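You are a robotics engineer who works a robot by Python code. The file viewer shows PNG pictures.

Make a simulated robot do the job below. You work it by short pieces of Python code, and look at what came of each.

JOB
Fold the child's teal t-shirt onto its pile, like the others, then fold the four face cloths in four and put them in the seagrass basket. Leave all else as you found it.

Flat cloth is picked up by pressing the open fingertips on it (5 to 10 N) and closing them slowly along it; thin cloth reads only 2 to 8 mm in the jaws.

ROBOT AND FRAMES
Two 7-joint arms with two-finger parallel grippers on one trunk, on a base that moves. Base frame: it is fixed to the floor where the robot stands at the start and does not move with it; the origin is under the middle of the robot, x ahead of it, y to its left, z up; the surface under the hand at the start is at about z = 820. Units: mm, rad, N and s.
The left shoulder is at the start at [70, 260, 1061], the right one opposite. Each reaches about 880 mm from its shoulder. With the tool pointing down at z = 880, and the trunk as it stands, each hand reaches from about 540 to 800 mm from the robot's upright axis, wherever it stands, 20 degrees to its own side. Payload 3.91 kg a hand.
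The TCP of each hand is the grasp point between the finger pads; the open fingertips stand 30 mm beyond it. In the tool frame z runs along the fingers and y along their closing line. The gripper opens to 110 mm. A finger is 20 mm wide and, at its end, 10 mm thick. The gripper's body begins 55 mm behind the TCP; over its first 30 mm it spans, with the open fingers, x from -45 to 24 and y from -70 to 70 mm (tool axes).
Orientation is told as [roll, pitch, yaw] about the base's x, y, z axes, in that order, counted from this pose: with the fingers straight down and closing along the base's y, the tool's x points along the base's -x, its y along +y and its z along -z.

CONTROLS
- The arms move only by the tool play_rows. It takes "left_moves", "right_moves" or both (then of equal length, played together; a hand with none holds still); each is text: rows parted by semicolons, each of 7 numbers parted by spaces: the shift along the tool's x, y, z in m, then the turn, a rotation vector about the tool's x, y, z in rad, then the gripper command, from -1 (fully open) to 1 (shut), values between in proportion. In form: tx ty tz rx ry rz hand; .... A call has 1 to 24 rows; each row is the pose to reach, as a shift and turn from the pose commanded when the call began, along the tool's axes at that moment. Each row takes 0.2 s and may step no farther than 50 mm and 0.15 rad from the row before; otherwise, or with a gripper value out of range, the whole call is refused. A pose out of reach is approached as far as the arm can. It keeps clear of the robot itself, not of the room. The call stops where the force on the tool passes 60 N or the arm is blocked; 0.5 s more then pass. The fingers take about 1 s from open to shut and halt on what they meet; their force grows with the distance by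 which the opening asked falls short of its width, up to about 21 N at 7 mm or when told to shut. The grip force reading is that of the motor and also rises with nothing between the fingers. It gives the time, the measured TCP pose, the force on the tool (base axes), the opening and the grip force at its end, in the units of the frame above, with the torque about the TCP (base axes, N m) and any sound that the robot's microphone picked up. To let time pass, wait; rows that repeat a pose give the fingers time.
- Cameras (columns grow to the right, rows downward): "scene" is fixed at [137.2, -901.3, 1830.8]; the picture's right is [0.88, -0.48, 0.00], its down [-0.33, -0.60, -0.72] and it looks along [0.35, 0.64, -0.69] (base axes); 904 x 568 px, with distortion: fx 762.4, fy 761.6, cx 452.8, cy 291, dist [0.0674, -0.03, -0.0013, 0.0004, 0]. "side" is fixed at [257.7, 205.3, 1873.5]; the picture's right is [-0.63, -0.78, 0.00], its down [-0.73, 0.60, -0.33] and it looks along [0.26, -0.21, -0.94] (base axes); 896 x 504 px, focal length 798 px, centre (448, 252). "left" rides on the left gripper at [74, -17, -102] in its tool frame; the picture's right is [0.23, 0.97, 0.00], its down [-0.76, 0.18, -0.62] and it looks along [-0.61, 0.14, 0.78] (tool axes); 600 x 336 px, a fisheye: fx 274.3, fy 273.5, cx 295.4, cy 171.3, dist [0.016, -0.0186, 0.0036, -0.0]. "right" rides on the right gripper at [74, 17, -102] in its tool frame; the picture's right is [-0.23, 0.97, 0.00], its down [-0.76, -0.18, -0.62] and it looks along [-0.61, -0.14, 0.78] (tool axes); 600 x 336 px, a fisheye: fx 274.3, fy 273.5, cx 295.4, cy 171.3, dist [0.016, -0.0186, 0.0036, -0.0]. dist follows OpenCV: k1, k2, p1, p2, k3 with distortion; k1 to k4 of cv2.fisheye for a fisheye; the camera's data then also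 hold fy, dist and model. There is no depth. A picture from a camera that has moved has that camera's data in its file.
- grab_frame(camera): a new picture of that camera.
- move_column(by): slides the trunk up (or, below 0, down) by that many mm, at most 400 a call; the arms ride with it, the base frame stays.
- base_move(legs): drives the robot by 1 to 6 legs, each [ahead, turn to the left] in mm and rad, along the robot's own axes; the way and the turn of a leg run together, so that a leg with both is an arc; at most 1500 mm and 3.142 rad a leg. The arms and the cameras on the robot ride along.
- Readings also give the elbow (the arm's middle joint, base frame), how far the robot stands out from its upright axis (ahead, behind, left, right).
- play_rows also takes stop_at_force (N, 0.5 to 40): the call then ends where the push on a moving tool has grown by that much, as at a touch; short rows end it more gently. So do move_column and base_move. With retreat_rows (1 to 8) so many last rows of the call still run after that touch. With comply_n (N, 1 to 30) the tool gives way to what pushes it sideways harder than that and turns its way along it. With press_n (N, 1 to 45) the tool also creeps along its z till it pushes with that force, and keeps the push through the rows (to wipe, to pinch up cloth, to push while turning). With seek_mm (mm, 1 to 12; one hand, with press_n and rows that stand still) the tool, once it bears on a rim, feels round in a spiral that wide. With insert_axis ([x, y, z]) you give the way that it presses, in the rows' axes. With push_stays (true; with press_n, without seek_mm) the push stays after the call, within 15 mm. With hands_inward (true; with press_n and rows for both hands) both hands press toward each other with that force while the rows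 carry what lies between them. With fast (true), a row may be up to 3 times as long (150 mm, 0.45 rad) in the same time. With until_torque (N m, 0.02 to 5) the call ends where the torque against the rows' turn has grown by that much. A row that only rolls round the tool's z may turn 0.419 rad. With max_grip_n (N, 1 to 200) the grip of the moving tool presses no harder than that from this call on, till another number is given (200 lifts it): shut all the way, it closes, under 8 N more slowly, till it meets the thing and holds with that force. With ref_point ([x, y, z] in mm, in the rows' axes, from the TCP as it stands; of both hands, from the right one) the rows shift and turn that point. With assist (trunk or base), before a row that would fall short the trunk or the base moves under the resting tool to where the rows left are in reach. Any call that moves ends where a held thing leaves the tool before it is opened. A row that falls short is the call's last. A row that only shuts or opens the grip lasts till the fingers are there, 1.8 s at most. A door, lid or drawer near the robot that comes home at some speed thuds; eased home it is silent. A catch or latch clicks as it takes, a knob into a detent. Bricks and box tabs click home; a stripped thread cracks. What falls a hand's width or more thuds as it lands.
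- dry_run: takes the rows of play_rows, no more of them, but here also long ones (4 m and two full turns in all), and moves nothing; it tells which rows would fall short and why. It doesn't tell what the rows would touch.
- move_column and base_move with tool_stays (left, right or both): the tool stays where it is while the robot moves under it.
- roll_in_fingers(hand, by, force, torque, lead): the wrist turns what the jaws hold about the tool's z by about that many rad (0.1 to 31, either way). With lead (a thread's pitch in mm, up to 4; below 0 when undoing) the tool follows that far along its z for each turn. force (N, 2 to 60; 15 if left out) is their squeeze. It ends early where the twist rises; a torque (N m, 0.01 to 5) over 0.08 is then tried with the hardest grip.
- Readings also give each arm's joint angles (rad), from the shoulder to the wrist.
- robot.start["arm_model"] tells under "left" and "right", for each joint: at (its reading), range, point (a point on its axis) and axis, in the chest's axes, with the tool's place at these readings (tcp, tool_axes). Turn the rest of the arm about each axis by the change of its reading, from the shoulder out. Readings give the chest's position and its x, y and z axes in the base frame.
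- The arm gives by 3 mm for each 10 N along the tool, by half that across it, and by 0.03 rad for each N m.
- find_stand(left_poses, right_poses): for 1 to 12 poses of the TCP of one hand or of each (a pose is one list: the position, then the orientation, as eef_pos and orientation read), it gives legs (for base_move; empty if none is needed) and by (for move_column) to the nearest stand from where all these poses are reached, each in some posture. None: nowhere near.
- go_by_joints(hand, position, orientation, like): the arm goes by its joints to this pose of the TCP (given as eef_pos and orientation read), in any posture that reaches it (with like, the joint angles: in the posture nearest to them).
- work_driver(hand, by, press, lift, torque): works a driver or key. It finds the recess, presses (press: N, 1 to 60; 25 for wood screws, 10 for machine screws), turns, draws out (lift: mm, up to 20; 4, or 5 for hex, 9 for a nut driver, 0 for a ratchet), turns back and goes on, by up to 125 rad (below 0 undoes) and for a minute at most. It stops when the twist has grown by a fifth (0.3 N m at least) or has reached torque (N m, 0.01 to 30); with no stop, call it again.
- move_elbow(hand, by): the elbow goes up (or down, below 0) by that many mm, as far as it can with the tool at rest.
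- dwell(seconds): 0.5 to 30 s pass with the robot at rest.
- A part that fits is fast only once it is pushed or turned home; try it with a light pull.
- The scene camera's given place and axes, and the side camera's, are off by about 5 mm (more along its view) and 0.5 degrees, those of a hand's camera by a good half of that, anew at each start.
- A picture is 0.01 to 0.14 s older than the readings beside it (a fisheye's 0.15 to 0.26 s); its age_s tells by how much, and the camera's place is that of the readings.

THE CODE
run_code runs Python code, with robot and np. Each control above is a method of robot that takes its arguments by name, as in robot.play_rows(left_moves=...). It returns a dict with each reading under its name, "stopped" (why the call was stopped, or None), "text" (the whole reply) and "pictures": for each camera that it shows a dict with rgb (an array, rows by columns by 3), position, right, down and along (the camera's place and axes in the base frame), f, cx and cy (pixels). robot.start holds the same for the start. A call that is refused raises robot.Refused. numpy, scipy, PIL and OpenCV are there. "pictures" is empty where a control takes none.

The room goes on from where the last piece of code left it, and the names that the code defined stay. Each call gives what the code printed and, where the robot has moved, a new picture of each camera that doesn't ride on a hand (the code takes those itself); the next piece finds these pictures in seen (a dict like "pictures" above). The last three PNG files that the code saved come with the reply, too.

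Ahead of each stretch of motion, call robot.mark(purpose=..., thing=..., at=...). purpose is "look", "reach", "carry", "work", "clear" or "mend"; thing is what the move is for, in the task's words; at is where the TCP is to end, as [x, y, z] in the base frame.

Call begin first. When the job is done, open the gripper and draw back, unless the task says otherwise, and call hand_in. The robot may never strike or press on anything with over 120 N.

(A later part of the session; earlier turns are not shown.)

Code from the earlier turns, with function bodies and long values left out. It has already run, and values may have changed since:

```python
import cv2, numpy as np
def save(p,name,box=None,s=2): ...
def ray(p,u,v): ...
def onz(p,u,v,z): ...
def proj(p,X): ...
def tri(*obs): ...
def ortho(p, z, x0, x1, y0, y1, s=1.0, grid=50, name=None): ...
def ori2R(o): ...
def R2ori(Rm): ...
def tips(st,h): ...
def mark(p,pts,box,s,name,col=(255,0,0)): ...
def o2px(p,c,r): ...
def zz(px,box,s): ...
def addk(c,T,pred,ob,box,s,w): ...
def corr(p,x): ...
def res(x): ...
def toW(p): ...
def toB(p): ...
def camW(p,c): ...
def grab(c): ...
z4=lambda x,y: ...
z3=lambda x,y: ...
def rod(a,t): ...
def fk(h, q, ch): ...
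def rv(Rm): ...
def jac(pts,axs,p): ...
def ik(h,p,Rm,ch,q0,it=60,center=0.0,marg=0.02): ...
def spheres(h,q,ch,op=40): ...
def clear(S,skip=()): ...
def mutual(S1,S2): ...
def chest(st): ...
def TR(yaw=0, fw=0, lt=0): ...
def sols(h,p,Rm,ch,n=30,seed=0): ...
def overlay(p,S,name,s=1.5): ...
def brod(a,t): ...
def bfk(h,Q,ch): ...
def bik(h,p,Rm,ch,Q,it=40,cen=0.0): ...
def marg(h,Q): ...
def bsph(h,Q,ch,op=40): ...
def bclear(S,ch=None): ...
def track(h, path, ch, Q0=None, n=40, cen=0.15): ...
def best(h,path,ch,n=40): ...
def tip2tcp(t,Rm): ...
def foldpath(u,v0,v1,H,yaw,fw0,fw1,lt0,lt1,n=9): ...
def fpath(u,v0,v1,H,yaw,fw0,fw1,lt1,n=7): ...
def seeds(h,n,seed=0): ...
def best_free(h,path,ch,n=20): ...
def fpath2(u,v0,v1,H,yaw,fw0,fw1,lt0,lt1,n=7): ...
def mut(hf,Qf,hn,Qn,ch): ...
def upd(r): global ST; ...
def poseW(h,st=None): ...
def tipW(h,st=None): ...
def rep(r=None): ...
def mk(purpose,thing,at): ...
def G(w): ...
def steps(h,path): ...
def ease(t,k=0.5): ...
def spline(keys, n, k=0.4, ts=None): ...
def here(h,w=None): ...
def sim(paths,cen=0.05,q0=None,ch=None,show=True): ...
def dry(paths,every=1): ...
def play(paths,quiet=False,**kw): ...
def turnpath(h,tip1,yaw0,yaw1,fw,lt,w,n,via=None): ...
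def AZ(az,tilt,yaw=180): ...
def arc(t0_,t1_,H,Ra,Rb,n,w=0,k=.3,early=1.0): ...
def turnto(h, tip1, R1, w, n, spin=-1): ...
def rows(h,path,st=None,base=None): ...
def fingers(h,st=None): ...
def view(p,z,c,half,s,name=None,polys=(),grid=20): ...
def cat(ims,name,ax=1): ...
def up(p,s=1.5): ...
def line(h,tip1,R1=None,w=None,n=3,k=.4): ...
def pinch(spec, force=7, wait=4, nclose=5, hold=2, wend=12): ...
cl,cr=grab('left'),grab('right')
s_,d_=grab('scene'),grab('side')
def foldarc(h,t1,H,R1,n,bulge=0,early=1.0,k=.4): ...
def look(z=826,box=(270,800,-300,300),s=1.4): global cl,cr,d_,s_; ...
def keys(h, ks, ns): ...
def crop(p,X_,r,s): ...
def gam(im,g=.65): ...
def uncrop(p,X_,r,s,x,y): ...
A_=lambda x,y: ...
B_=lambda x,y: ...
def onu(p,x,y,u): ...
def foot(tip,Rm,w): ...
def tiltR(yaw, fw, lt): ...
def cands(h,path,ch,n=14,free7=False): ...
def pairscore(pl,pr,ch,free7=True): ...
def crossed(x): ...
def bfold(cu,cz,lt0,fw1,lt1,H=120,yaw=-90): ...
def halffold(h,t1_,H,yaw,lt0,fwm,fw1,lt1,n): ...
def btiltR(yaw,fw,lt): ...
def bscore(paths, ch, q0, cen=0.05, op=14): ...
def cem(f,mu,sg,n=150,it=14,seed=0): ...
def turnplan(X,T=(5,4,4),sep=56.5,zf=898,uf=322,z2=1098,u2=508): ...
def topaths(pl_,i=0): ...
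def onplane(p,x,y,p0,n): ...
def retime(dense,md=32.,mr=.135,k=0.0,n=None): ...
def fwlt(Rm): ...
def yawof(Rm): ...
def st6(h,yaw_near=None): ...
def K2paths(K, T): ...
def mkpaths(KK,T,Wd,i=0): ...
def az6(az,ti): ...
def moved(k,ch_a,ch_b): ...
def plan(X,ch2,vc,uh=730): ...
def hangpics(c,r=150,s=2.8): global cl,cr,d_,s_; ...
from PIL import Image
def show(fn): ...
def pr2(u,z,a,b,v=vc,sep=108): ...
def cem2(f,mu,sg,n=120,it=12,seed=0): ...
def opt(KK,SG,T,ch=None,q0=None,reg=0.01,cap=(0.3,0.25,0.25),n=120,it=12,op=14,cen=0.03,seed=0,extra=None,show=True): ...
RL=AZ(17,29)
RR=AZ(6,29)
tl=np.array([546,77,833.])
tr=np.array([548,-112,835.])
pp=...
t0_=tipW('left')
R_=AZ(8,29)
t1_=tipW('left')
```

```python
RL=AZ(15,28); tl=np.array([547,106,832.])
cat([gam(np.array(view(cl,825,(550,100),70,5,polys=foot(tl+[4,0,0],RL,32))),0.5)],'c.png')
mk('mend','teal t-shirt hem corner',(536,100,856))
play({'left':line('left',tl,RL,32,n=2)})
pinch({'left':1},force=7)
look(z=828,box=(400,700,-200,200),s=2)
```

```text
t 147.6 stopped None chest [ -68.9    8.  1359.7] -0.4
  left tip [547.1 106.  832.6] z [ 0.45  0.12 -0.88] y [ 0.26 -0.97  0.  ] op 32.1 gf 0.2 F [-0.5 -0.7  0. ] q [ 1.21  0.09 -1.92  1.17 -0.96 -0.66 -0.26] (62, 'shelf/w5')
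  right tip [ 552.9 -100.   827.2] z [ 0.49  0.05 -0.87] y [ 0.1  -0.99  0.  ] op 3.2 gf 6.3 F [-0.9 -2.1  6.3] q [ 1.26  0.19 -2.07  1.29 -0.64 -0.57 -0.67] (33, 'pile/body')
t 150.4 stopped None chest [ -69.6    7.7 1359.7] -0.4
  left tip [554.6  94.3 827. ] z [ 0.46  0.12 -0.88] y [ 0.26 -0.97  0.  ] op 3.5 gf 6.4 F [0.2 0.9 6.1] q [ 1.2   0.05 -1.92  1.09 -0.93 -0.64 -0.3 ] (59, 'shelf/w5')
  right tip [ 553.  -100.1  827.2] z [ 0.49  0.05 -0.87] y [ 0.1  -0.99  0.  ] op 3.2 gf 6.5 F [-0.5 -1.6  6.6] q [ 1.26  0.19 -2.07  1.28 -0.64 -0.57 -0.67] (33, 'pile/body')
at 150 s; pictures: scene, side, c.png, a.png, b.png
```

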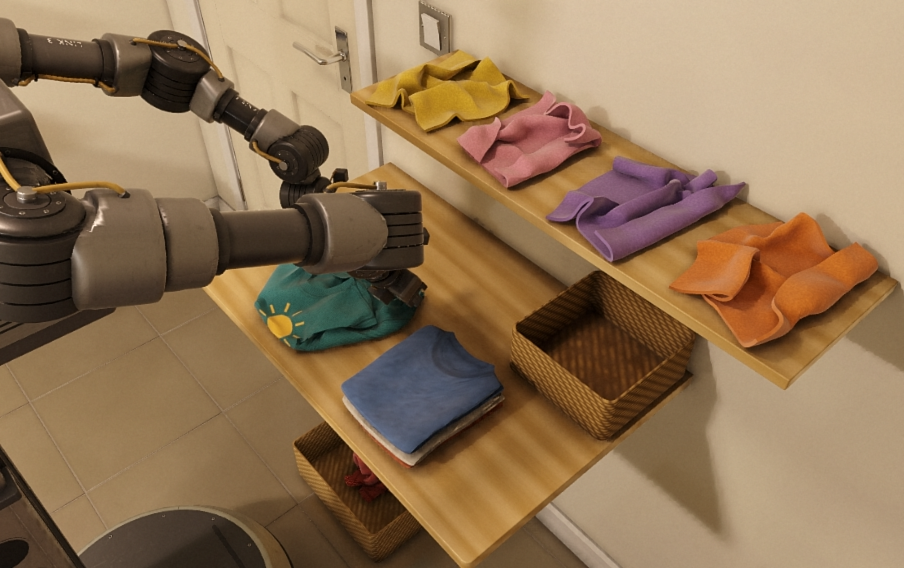

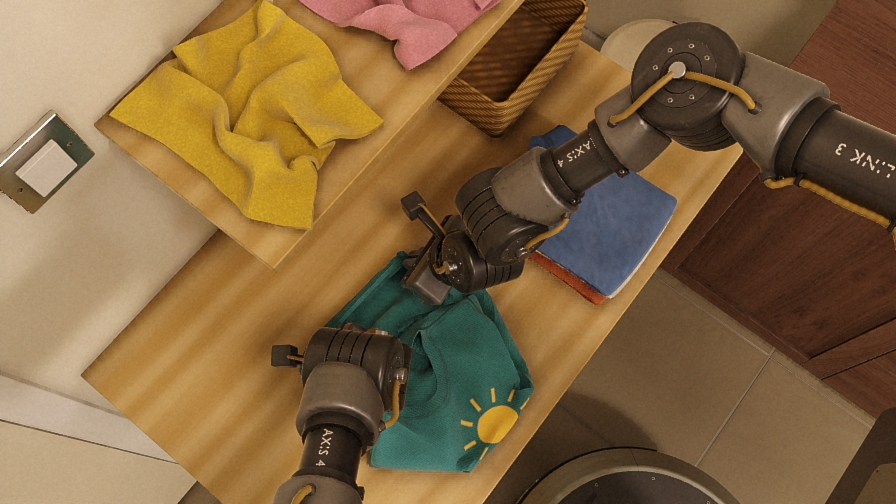

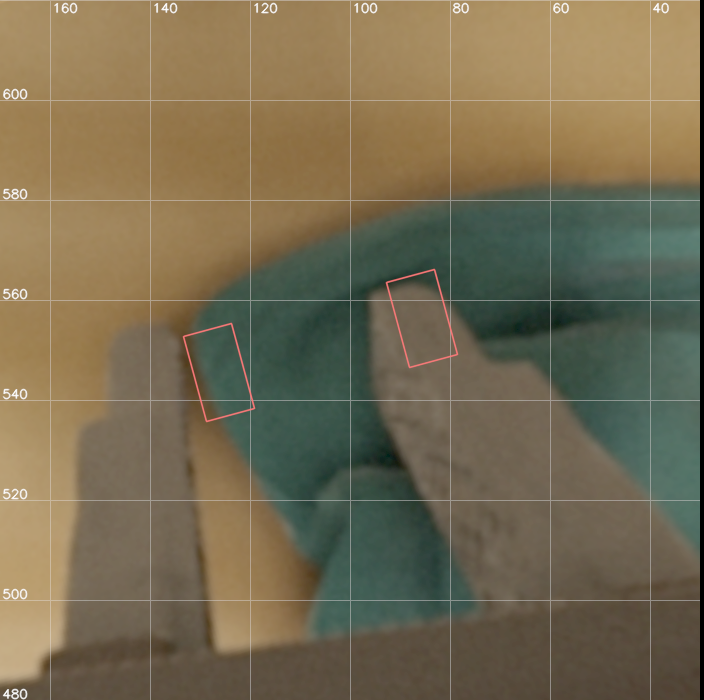

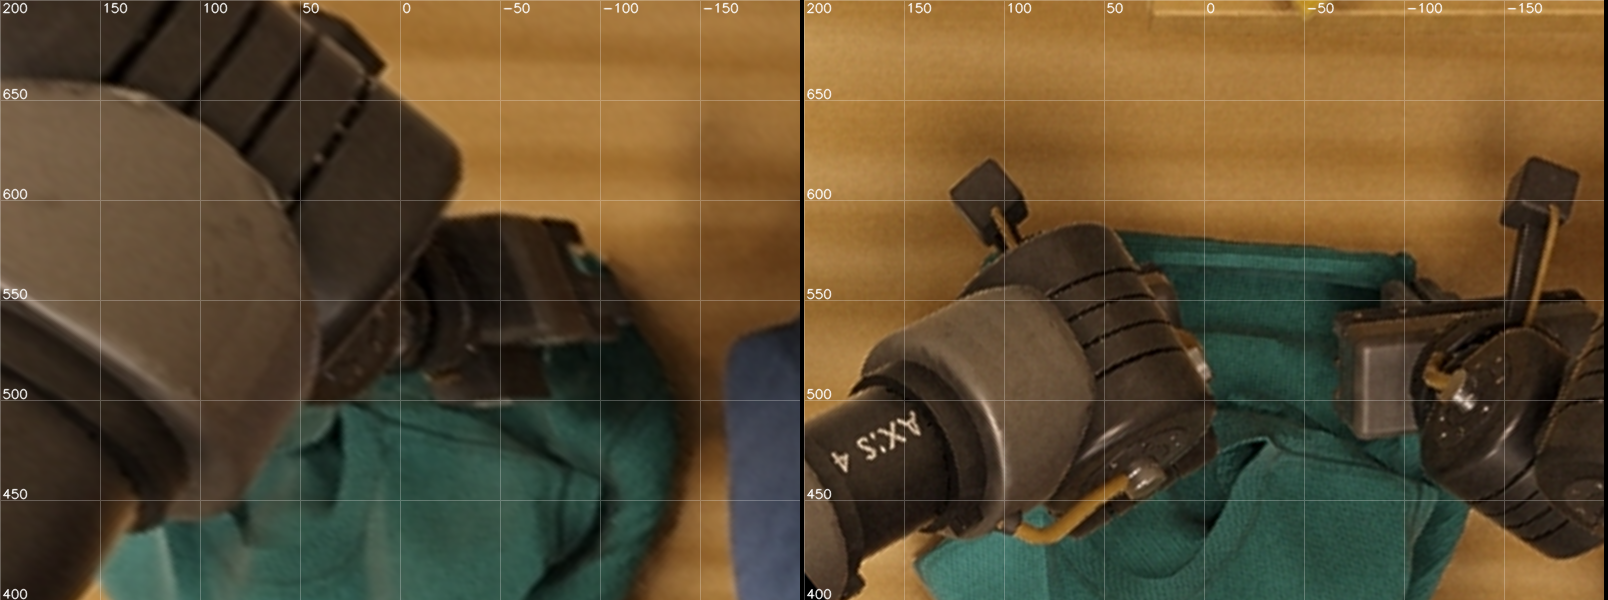

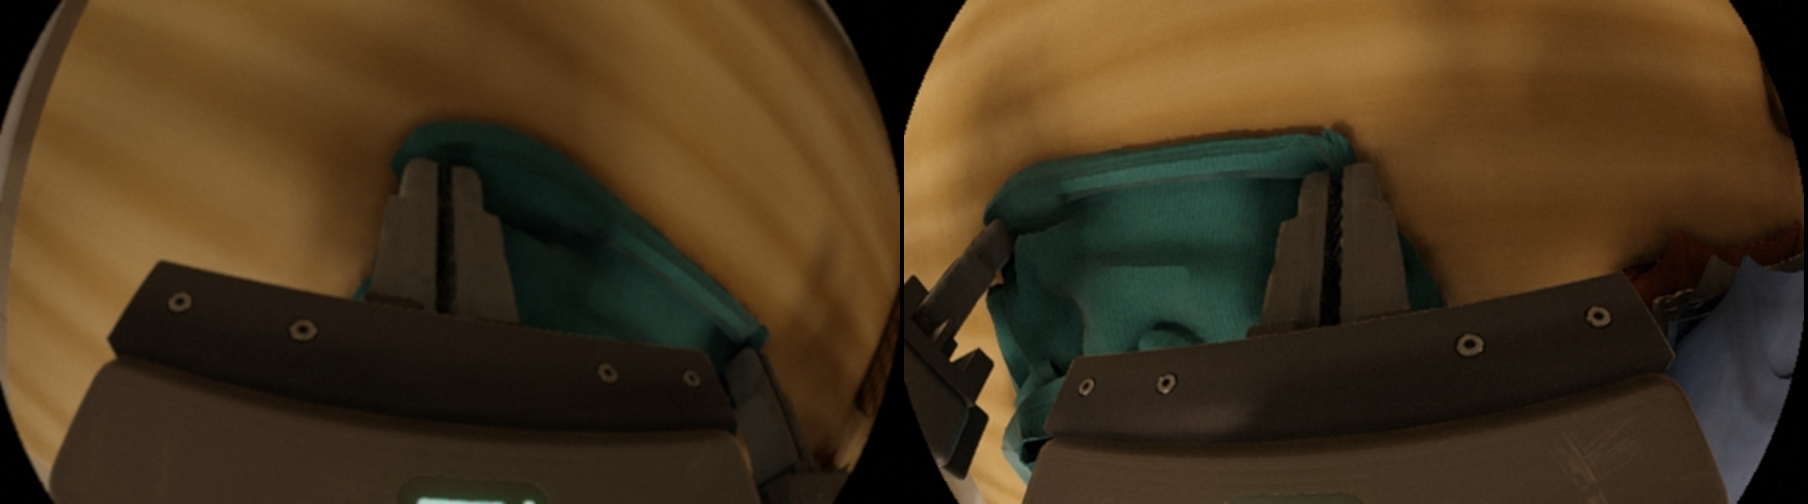

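```python
kl=st6('left',195); kr=st6('right',186)
KK={'left':np.array([kl,[540,98,880,188,32,2],[470,102,1010,180,42,-6]]),'right':np.array([kr,[540,-100,880,184,32,4],[470,-102,1010,180,42,6]])}
pp=mkpaths(KK,[3,5],[0]*3); print([steps(h,pp[h]) for h in pp]); sim(pp,0.03)
mk('mend','teal t-shirt',(450,104,1032))
play(pp)
hangpics((450,0,900),r=150,s=3)
```

```text
[(np.float64(35.4), np.float64(0.054)), (np.float64(35.6), np.float64(0.047))]
left end q [ 1.5   0.23 -1.93  2.05 -1.4  -0.96  0.32] margin 0.06 at 7 clear 59.0 0 (59, 'shelf/w5') err 0.0 at 7
right end q [ 1.51  0.27 -1.94  2.07 -1.35 -0.97  0.25] margin 0.12 at 7 clear 42.0 0 (42, 'pile/body') err 0.0 at 7
 mutual (47, 'body/body')
t 153.3 stopped None chest [ -67.4    7.6 1360. ] -0.4
  left tip [ 470.4  100.7 1007.6] z [ 0.66 -0.08 -0.74] y [-0.03 -1.    0.08] op 3.2 gf 5.9 F [ 0.2 -0.1 -0.2] q [ 1.54  0.2  -2.    2.05 -1.35 -0.95  0.34] (111, 'shelf/cam')
  right tip [ 470.  -101.6 1006.5] z [ 0.66  0.08 -0.74] y [ 0.03 -1.   -0.08] op 3.2 gf 6.7 F [-0.2 -0.4 -0.2] q [ 1.54  0.25 -2.01  2.07 -1.29 -0.96  0.26] (94, 'shelf/cam')
at 153 s; pictures: scene, side, a.png, b.png
```

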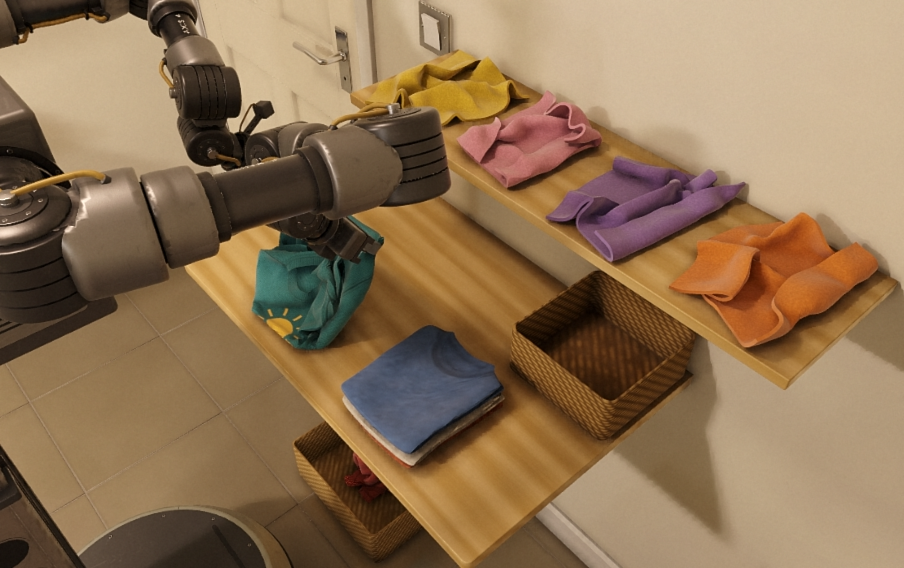

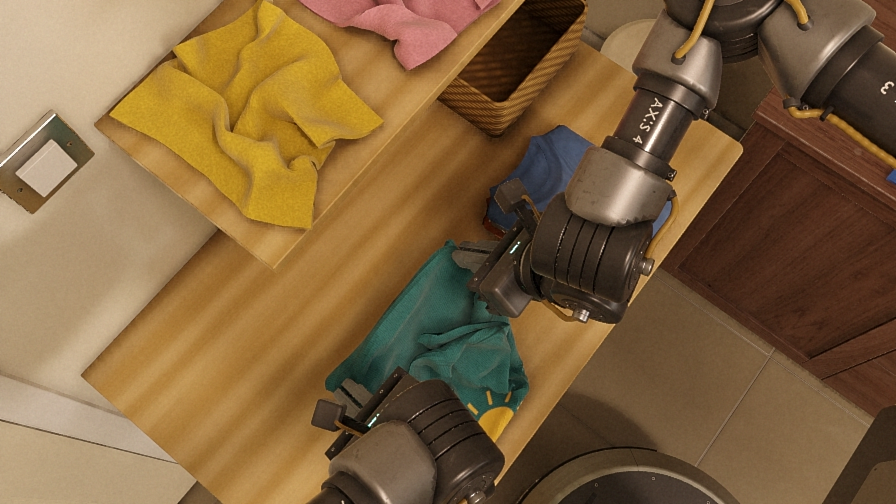

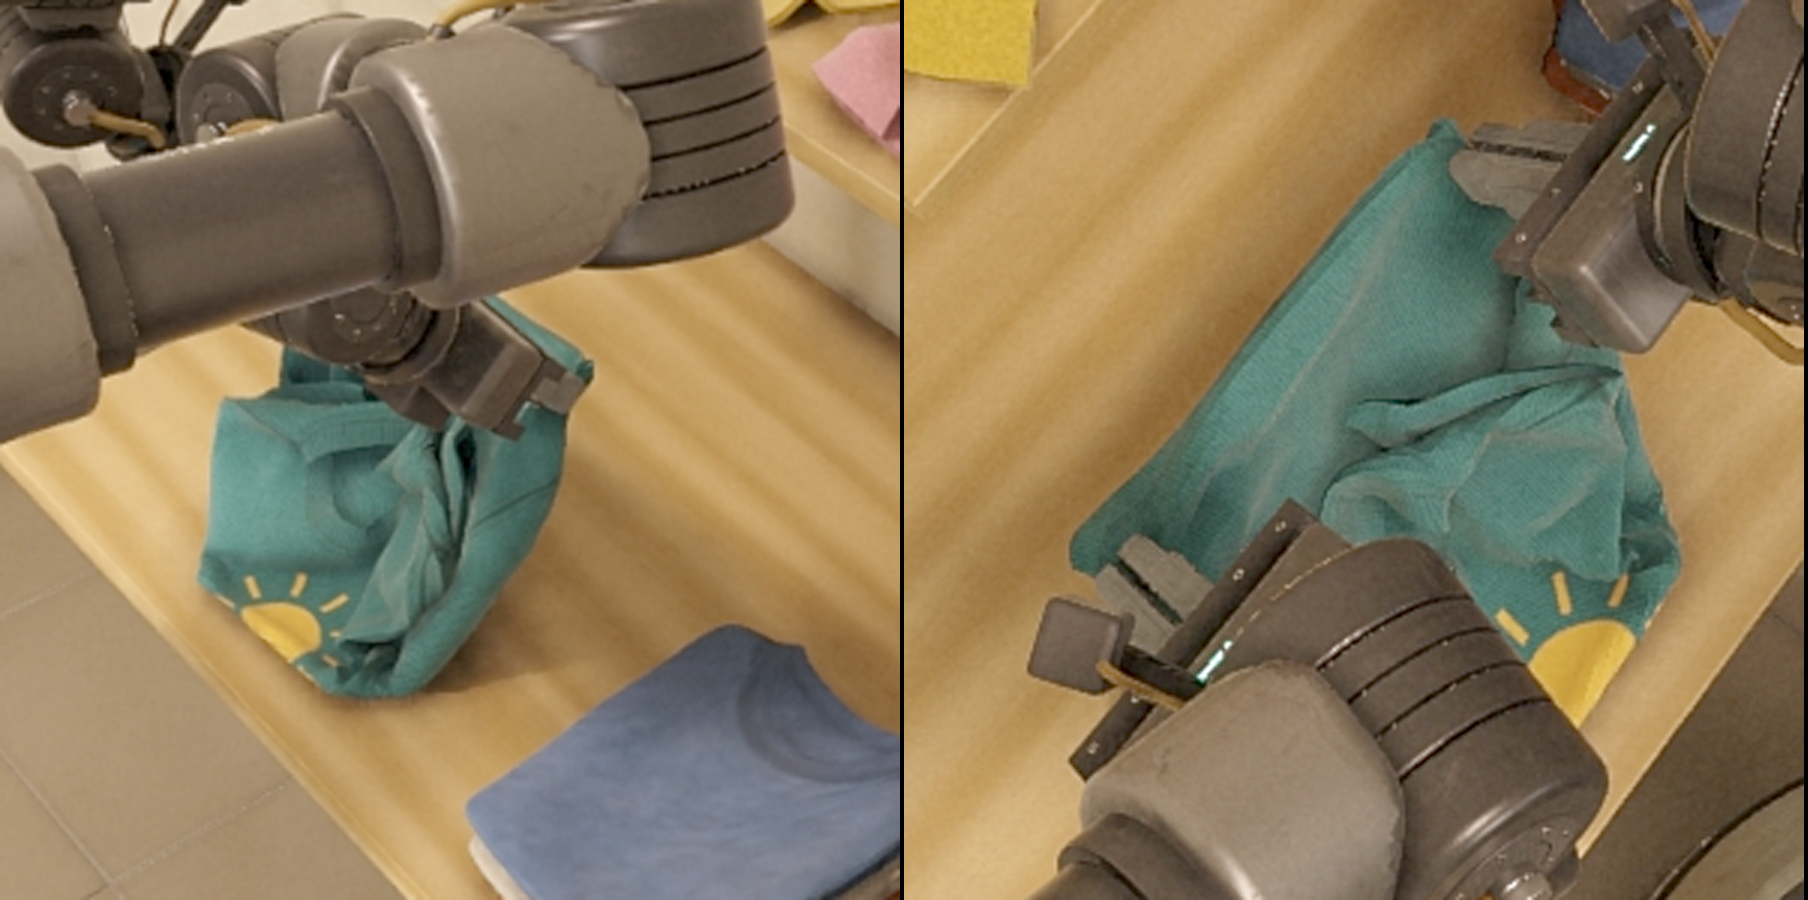

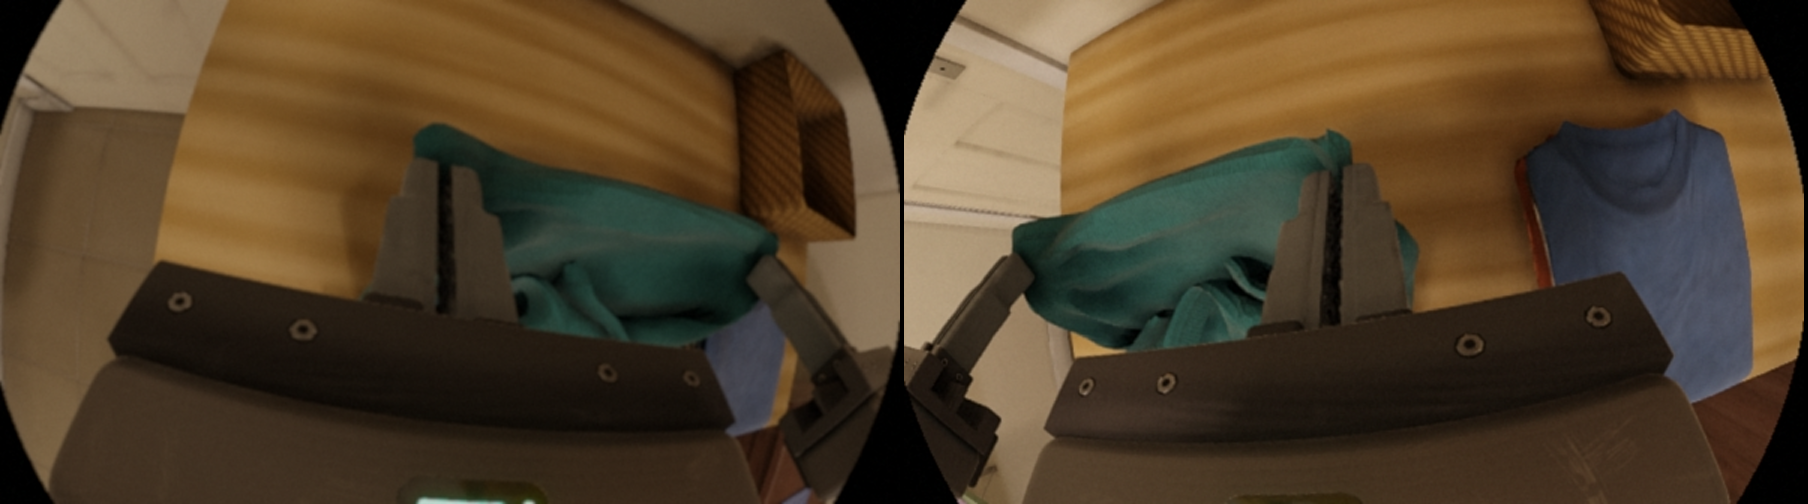

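```python
kl=st6('left',180); kr=st6('right',180)
KK={'left':[kl,[430,101,1140,170,50,-20],[420,101,1295,160,65,-35]],'right':[kr,[430,-101,1140,190,50,20],[420,-101,1295,200,65,35]]}
sg=[[0]*6]+[[0,0,0,12,10,12]]*2
T=[5,6]
K1,qe=opt(KK,{'left':sg,'right':sg},T,cap=(0.35,0.4,0.3),it=10)
pp=mkpaths(K1,T,[0]*3)
print([steps(h,pp[h]) for h in pp]); sim(pp,0.03); dry(pp)
```

```text
score -0.029 [[0.37 1.12 0.38 0.91 0.93]]
left [[470, 101, 1008, 180, 42, -6], [430, 101, 1140, 164, 28, -27], [420, 101, 1295, 155, 32, -47]] endq [ 1.92  0.86 -1.52  2.32 -0.84 -0.06 -0.41]
right [[470, -102, 1006, 180, 42, 6], [430, -101, 1140, 189, 27, 23], [420, -101, 1295, 194, 33, 21]] endq [ 2.21  0.55 -1.66  2.32 -1.18 -0.06  0.04]
[(np.float64(29.4), np.float64(0.108)), (np.float64(29.7), np.float64(0.11))]
left end q [ 1.93  0.86 -1.53  2.32 -0.84 -0.06 -0.41] margin 0.19 at 7 clear 112.0 0 (112, 'shelf/cam') err 0.0 at 0
right end q [ 2.22  0.55 -1.67  2.32 -1.17 -0.06  0.04] margin 0.19 at 8 clear 91.0 0 (91, 'shelf/cam') err 0.0 at 0
 mutual (93, 'body/body')
dry: every row is in reach
at 153 s; pictures: scene, side
```

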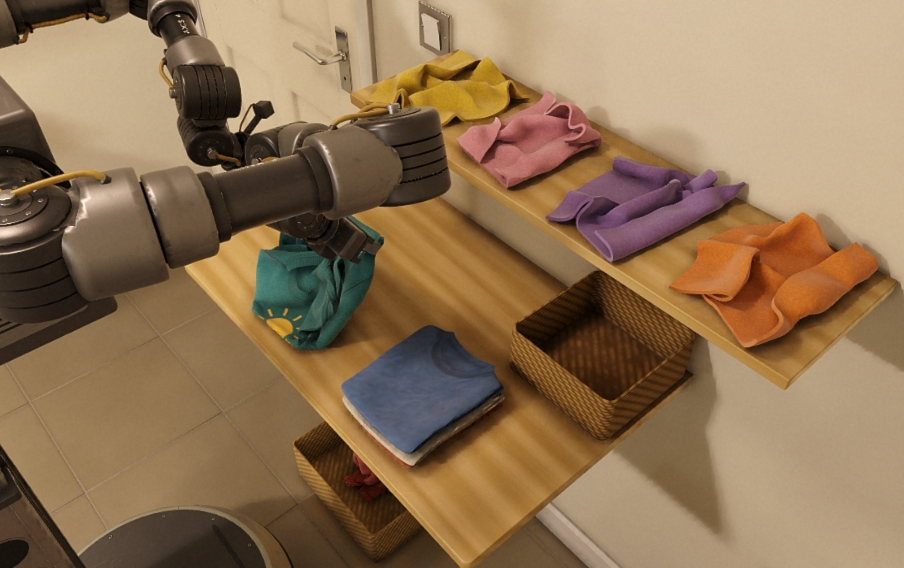

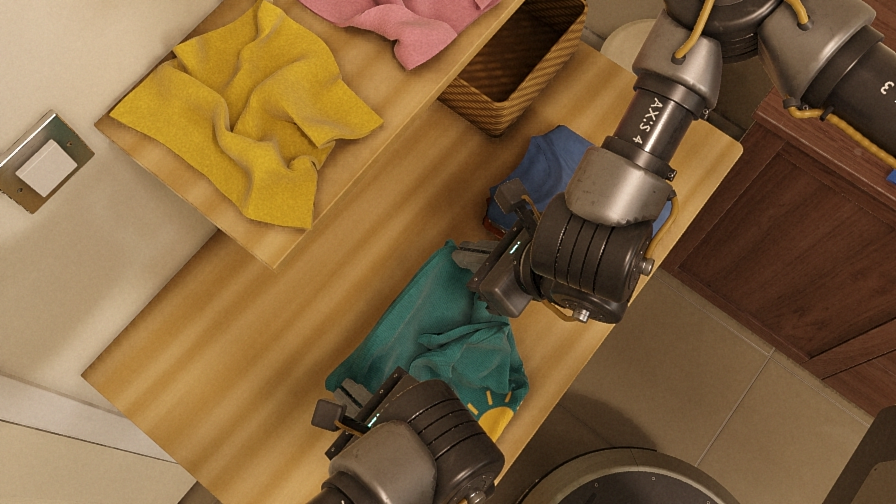

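```python
K1['left'][2]=[415,101,1295,158,30,-42]; K1['right'][1]=[430,-101,1140,196,28,27]; K1['right'][2]=[415,-101,1295,202,30,42]
pp=mkpaths(K1,T,[0]*3); print([steps(h,pp[h]) for h in pp]); sim(pp,0.03)
mk('mend','teal t-shirt',(402,118,1316))
play(pp)
hangpics((415,0,1070),r=210,s=2.1)
```

```text
[(np.float64(29.3), np.float64(0.11)), (np.float64(29.5), np.float64(0.109))]
left end q [ 2.    0.8  -1.55  2.33 -0.92 -0.04 -0.28] margin 0.17 at 8 clear 112.0 0 (112, 'shelf/cam') err 0.0 at 0
right end q [ 2.01  0.83 -1.57  2.32 -0.9  -0.02 -0.32] margin 0.18 at 7 clear 92.0 0 (92, 'shelf/cam') err 0.0 at 0
 mutual (93, 'body/body')
t 156.9 stopped None chest [ -67.6    7.7 1360.4] -0.4
  left tip [ 416.   101.7 1294.7] z [ 0.39 -0.61 -0.69] y [-0.47 -0.78  0.42] op 3.1 gf 5.4 F [1.4 0.6 0.5] q [ 1.98  0.8  -1.53  2.32 -0.94 -0.04 -0.28] (213, 'yellow/finger')
  right tip [ 414.3 -100.1 1294.8] z [ 0.39  0.61 -0.68] y [ 0.47 -0.77 -0.42] op 3.2 gf 6.1 F [ 0.4 -0.4 -0.7] q [ 2.    0.83 -1.56  2.32 -0.91 -0.02 -0.32] (198, 'yellow/finger')
at 159 s; pictures: scene, side, a.png, b.png
```

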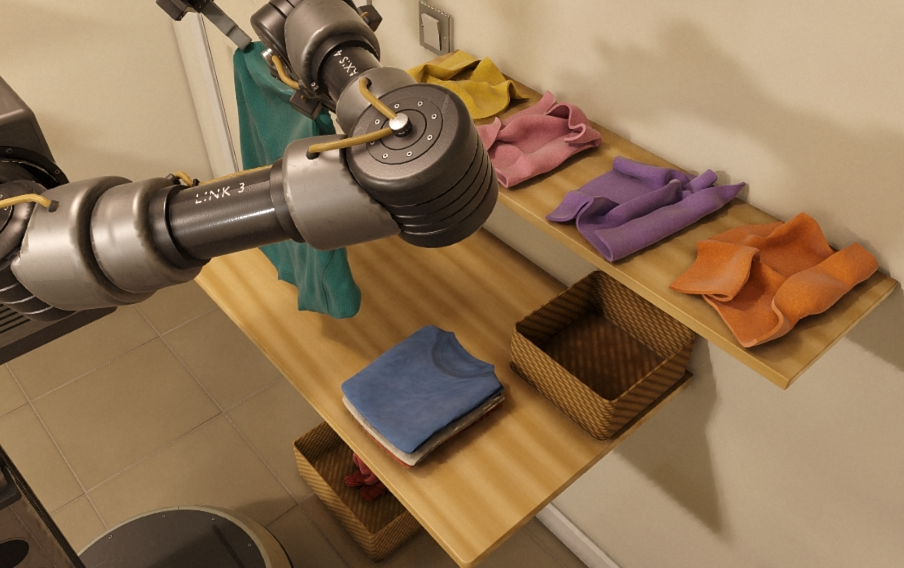

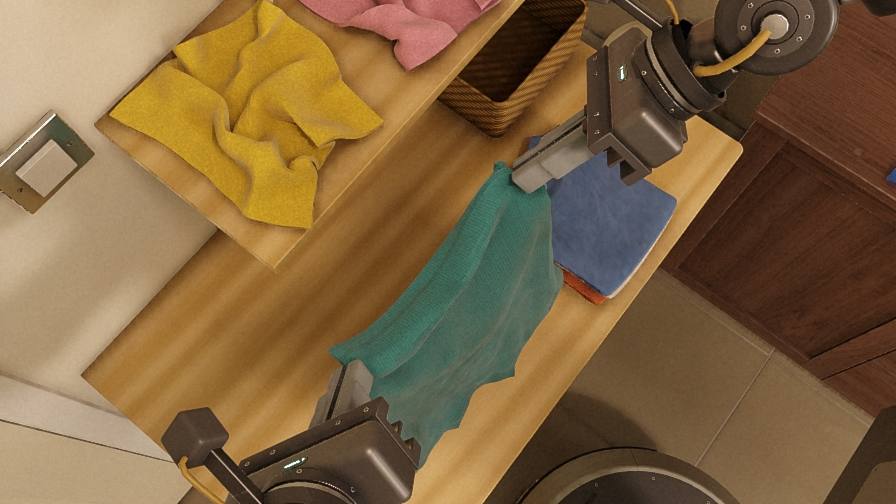

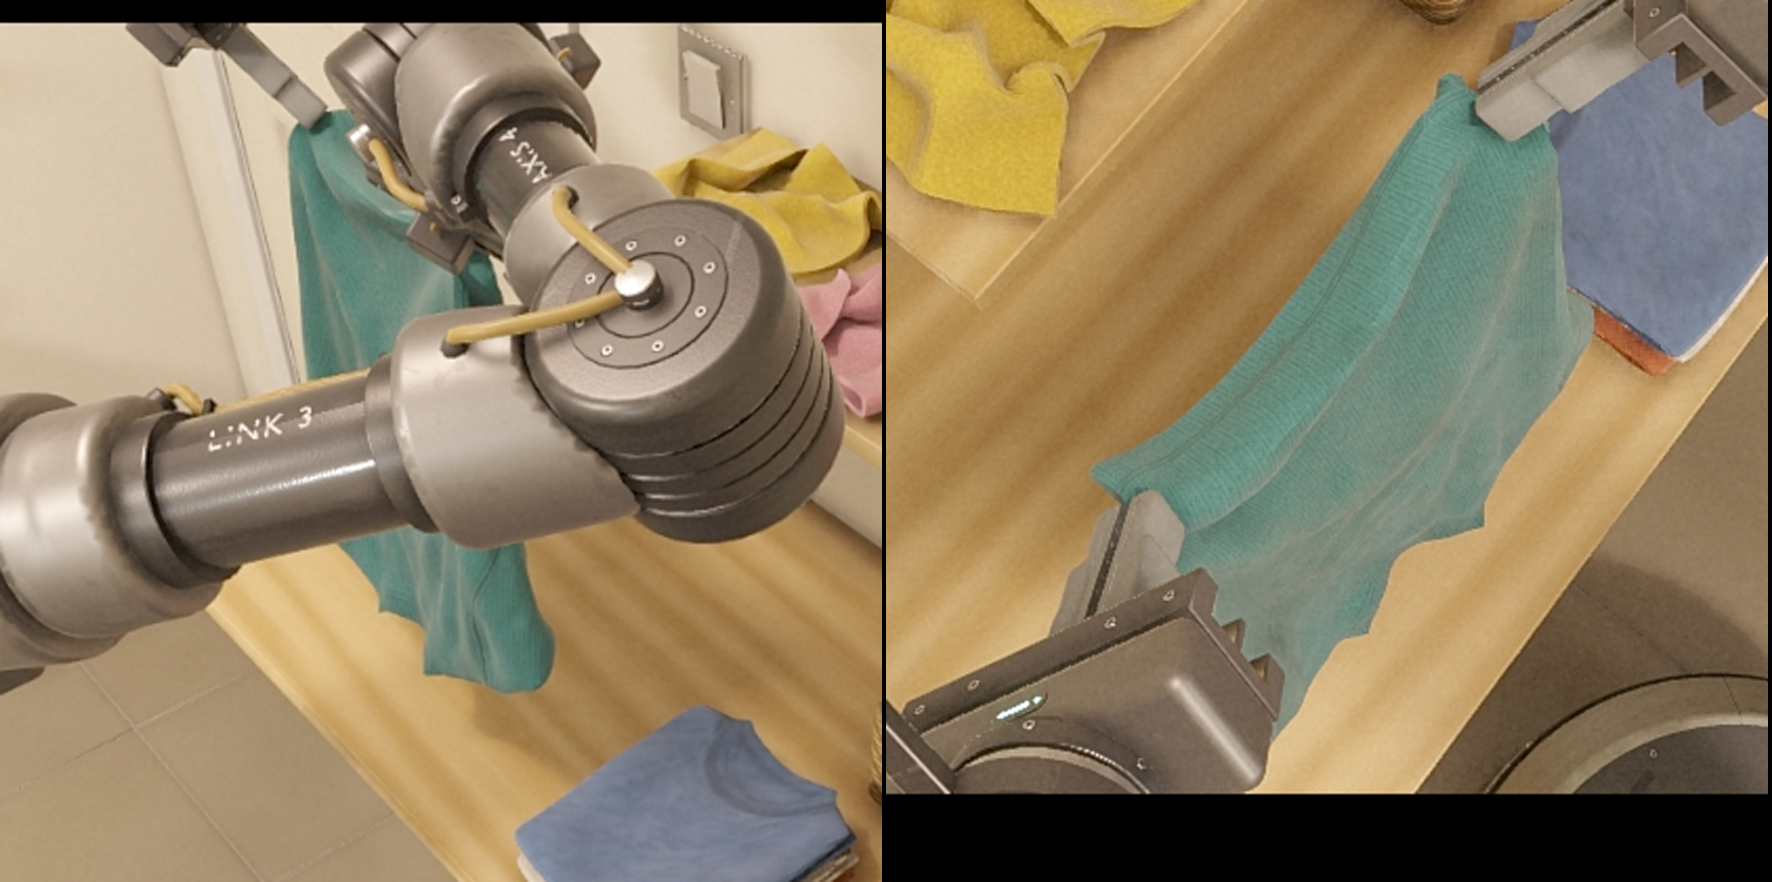

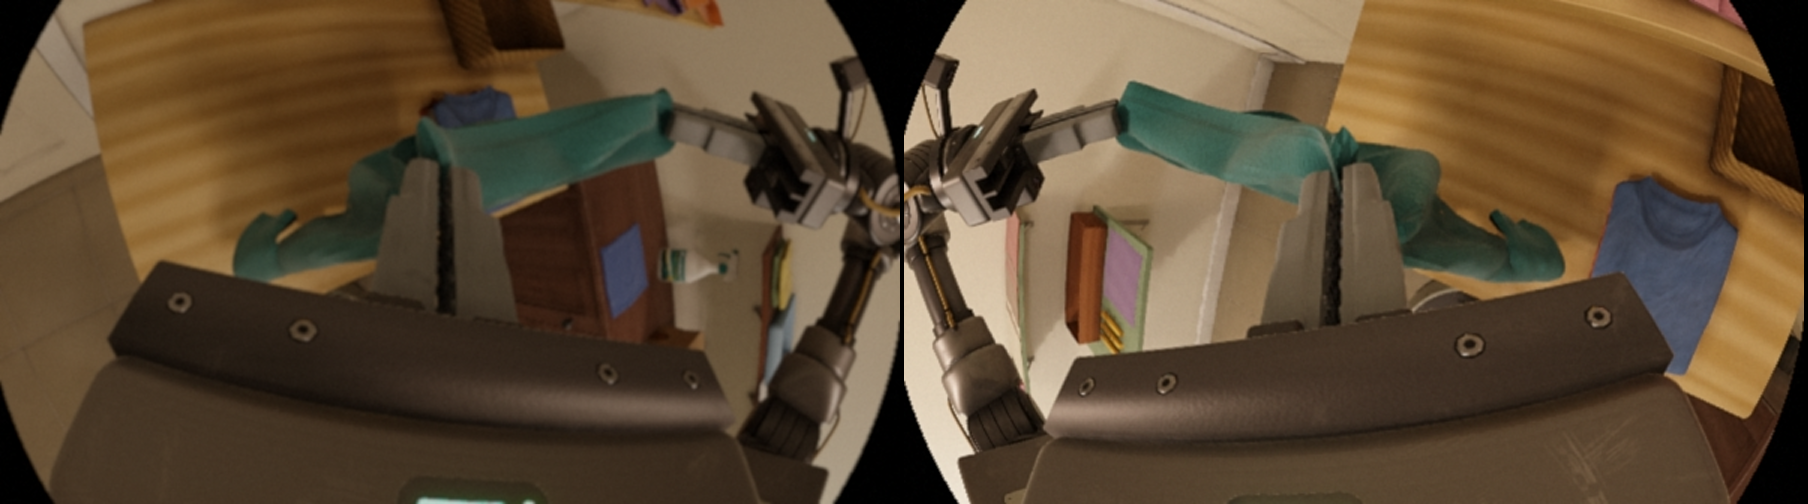

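```python
Image.fromarray(np.hstack([cv2.resize(gam(cl['rgb'][70:210,140:330],0.55),None,fx=4.5,fy=4.5,interpolation=cv2.INTER_CUBIC),cv2.resize(gam(cr['rgb'][70:210,270:460],0.55),None,fx=4.5,fy=4.5,interpolation=cv2.INTER_CUBIC)])).save('a.png')
Image.fromarray(gam(s_['rgb'][220:340,240:380],0.6)).resize((980,840),Image.LANCZOS).save('b.png')
for z in (850,900):
    print(z,'L outer',onz(cl,157,170,z).round(),'L hook',onz(cl,196,141,z).round(),'R outer',onz(cr,439,175,z).round(),'R hook',onz(cr,392,142,z).round(), 'scene', onz(s_,340,319,z).round(),onz(s_,360,300,z).round(),onz(s_,299,309,z).round(),onz(s_,278,279,z).round())
print(tri((s_,299,309),(d_,515,377)),tri((s_,278,279),(d_,459,428)))
```

```text
850 L outer [388. 153. 850.] L hook [415.  55. 850.] R outer [ 380. -164.  850.] R hook [409. -47. 850.] scene [405. -68. 850.] [460. -52. 850.] [364.   1. 850.] [378.  94. 850.]
900 L outer [391. 156. 900.] L hook [416.  66. 900.] R outer [ 384. -166.  900.] R hook [410. -59. 900.] scene [ 381. -111.  900.] [433. -96. 900.] [342. -45. 900.] [355.  42. 900.]
(array([339.5, -47.1, 902.4]), [1.6, 1.6]) (array([355. ,  43.9, 898.8]), [1.0, 1.0])
at 159 s; pictures: a.png, b.png
```

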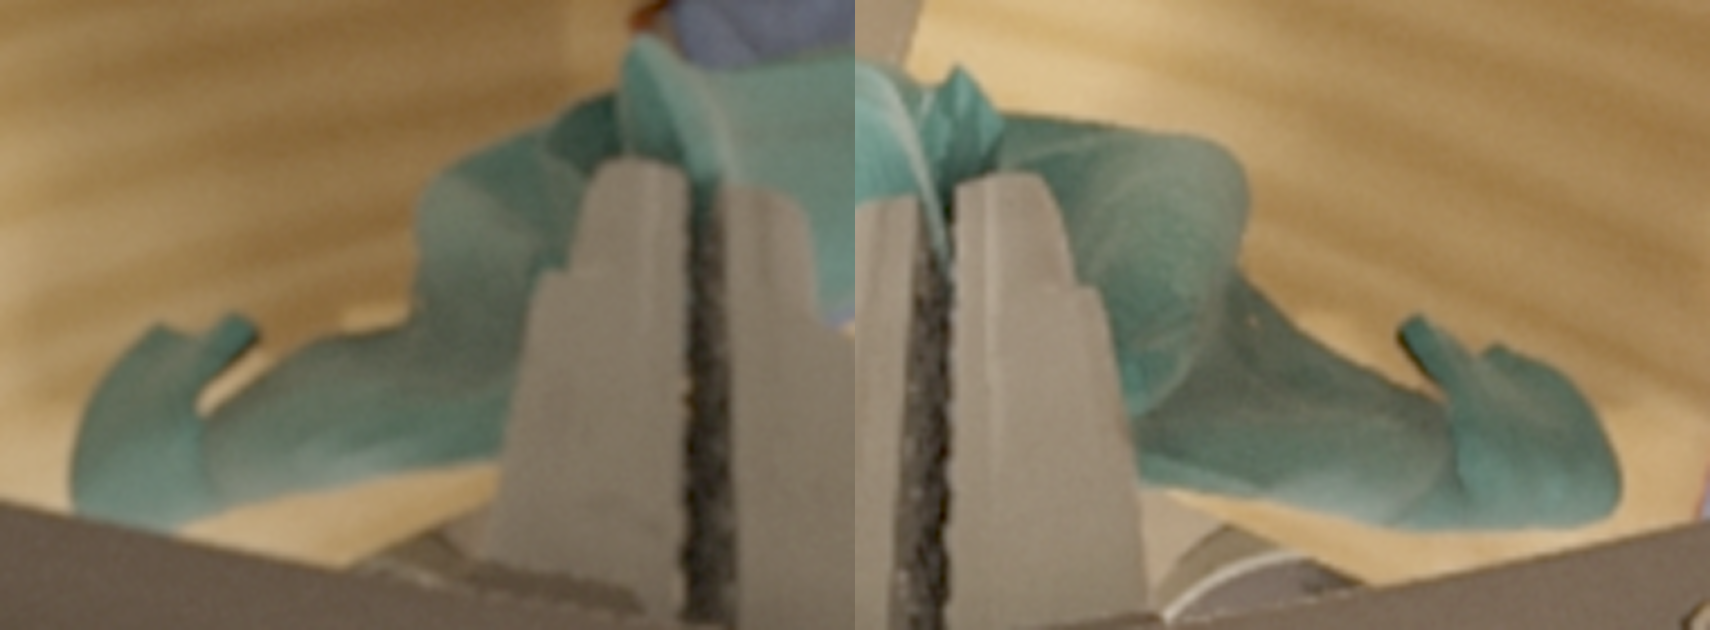

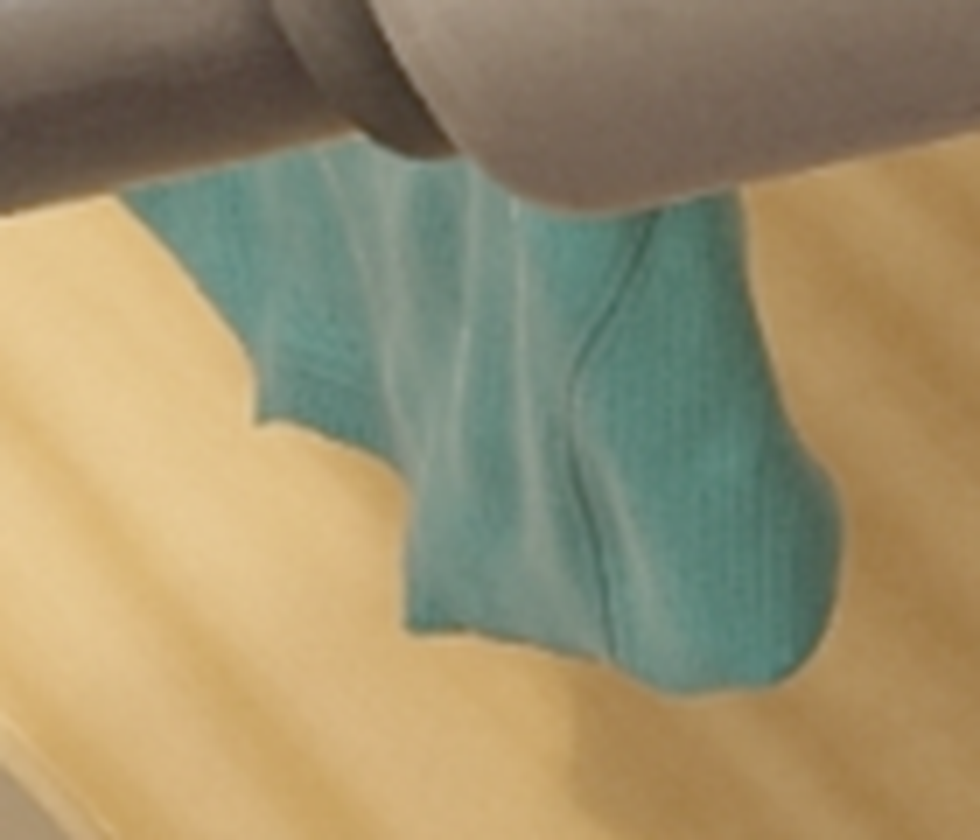

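```python
kl=st6('left',160); kr=st6('right',200)
def sym(u,z,yaw,fw,lt,hw=102,vc=5): return [u,vc+hw,z,180-yaw,fw,-lt],[u,vc-hw,z,180+yaw,fw,lt]
ks=[sym(262,1262,20,-5,35),sym(255,1080,20,0,30),sym(300,930,10,10,20),sym(480,862,5,30,10),sym(720,838,0,52,5)]
KK={'left':[kl]+[k[0] for k in ks],'right':[kr]+[k[1] for k in ks]}
sg=[[0]*6]+[[0,0,0,15,12,12]]*3+[[0,0,0,8,8,6]]*2
T=[4,4,4,4,5]
K1,qe=opt(KK,{'left':sg,'right':sg},T,cap=(0.3,0.3,0.3),it=14,n=150)
T=[6,5,5,6,8]
pp=mkpaths(K1,T,[0]*6)
print([steps(h,pp[h]) for h in pp]); sim(pp,0.03)
```

```text
score -0.004 [[0.34 0.41 0.34 0.34 0.73]]
left [[416, 102, 1295, 158, 30, -42], [262, 107, 1262, 158, -21, -29], [255, 107, 1080, 162, -22, -28], [300, 107, 930, 169, 11, -17], [480, 107, 862, 175, 31, -8], [720, 107, 838, 180, 50, -5]] endq [ 1.08 -0.05 -2.09  0.44 -0.19 -0.33 -0.94]
right [[414, -100, 1295, 202, 30, 42], [262, -97, 1262, 199, -21, 30], [255, -97, 1080, 197, -21, 27], [300, -97, 930, 189, 9, 22], [480, -97, 862, 185, 25, 11], [720, -97, 838, 179, 51, 5]] endq [ 1.07 -0.06 -2.05  0.42 -0.16 -0.33 -0.98]
[(np.float64(44.7), np.float64(0.183)), (np.float64(44.5), np.float64(0.191))]
left end q [ 1.08 -0.05 -2.09  0.44 -0.19 -0.33 -0.93] margin 0.17 at 8 clear 41.0 29 (41, 'counter/body') err 0.0 at 29
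right end q [ 1.07 -0.06 -2.06  0.42 -0.16 -0.33 -0.98] margin 0.17 at 8 clear 34.0 25 (34, 'pile/body') err 0.0 at 29
 mutual (73, 'body/body')
at 159 s; pictures: none, as the robot has not moved
```

```python
for h in K1:
    K1[h][1,4]=-17; K1[h][2,4]=-15; K1[h][3,4]=5; K1[h][3,0]=310; K1[h][5,0]=708
T=[7,5,6,6,8]
full=mkpaths(K1,T,[0]*6)
pp={h:full[h][:18] for h in full}
print([steps(h,pp[h]) for h in pp]); sim(pp,0.03); 
mk('mend','teal t-shirt',(307,116,958))
assert max(steps(h,pp[h])[1] for h in pp)<0.15
play(pp)
hangpics((290,0,760),r=200,s=2.2)
```

```text
[(np.float64(44.7), np.float64(0.152)), (np.float64(44.6), np.float64(0.155))]
left end q [ 1.37  0.48 -1.95  2.18 -0.95 -0.5  -0.23] margin 0.1 at 9 clear 139.0 11 (185, 'shelf/cam') err 0.0 at 10
right end q [ 1.34  0.56 -1.94  2.17 -0.83 -0.48 -0.34] margin 0.11 at 9 clear 110.0 17 (110, 'pile/body') err 0.0 at 10
 mutual (140, 'body/body')
Traceback (most recent call last):
  File "code98", line 8, in <module>
    assert max(steps(h,pp[h])[1] for h in pp)<0.15
           ^^^^^^^^^^^^^^^^^^^^^^^^^^^^^^^^^^^^^^^
AssertionError
at 159 s; pictures: none, as the robot has not moved
```

```python
for h in K1: K1[h][1,4]=-20; K1[h][2,4]=-19; K1[h][2,0]=262
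T=[8,5,6,6,8]
full=mkpaths(K1,T,[0]*6)
pp={h:full[h][:19] for h in full}
print([steps(h,pp[h]) for h in pp]); sim(pp,0.03); 
assert max(steps(h,pp[h])[1] for h in pp)<0.15
play(pp)
hangpics((290,0,760),r=200,s=2.2)
```

```text
[(np.float64(45.0), np.float64(0.143)), (np.float64(44.9), np.float64(0.146))]
left end q [ 1.38  0.48 -1.96  2.18 -0.93 -0.5  -0.23] margin 0.16 at 10 clear 150.0 6 (243, 'yellow/cam') err 0.0 at 10
right end q [ 1.35  0.56 -1.95  2.17 -0.82 -0.48 -0.34] margin 0.17 at 10 clear 110.0 18 (110, 'pile/body') err 0.0 at 10
 mutual (140, 'body/body')
t 164.4 stopped None chest [ -67.9    7.8 1359.4] -0.4
  left tip [311.  106.  930.5] z [ 0.08 -0.3  -0.95] y [-0.2  -0.94  0.28] op 3.0 gf 5.5 F [0.6 0.4 0.3] q [ 1.37  0.48 -1.93  2.18 -0.96 -0.5  -0.24] (164, 'counter/finger')
  right tip [311.6 -97.6 930. ] z [ 0.08  0.37 -0.93] y [ 0.17 -0.92 -0.35] op 3.2 gf 5.8 F [ 0.2 -0.1 -0.4] q [ 1.35  0.56 -1.93  2.17 -0.84 -0.47 -0.35] (110, 'pile/body')
at 166 s; pictures: scene, side, a.png, b.png
```

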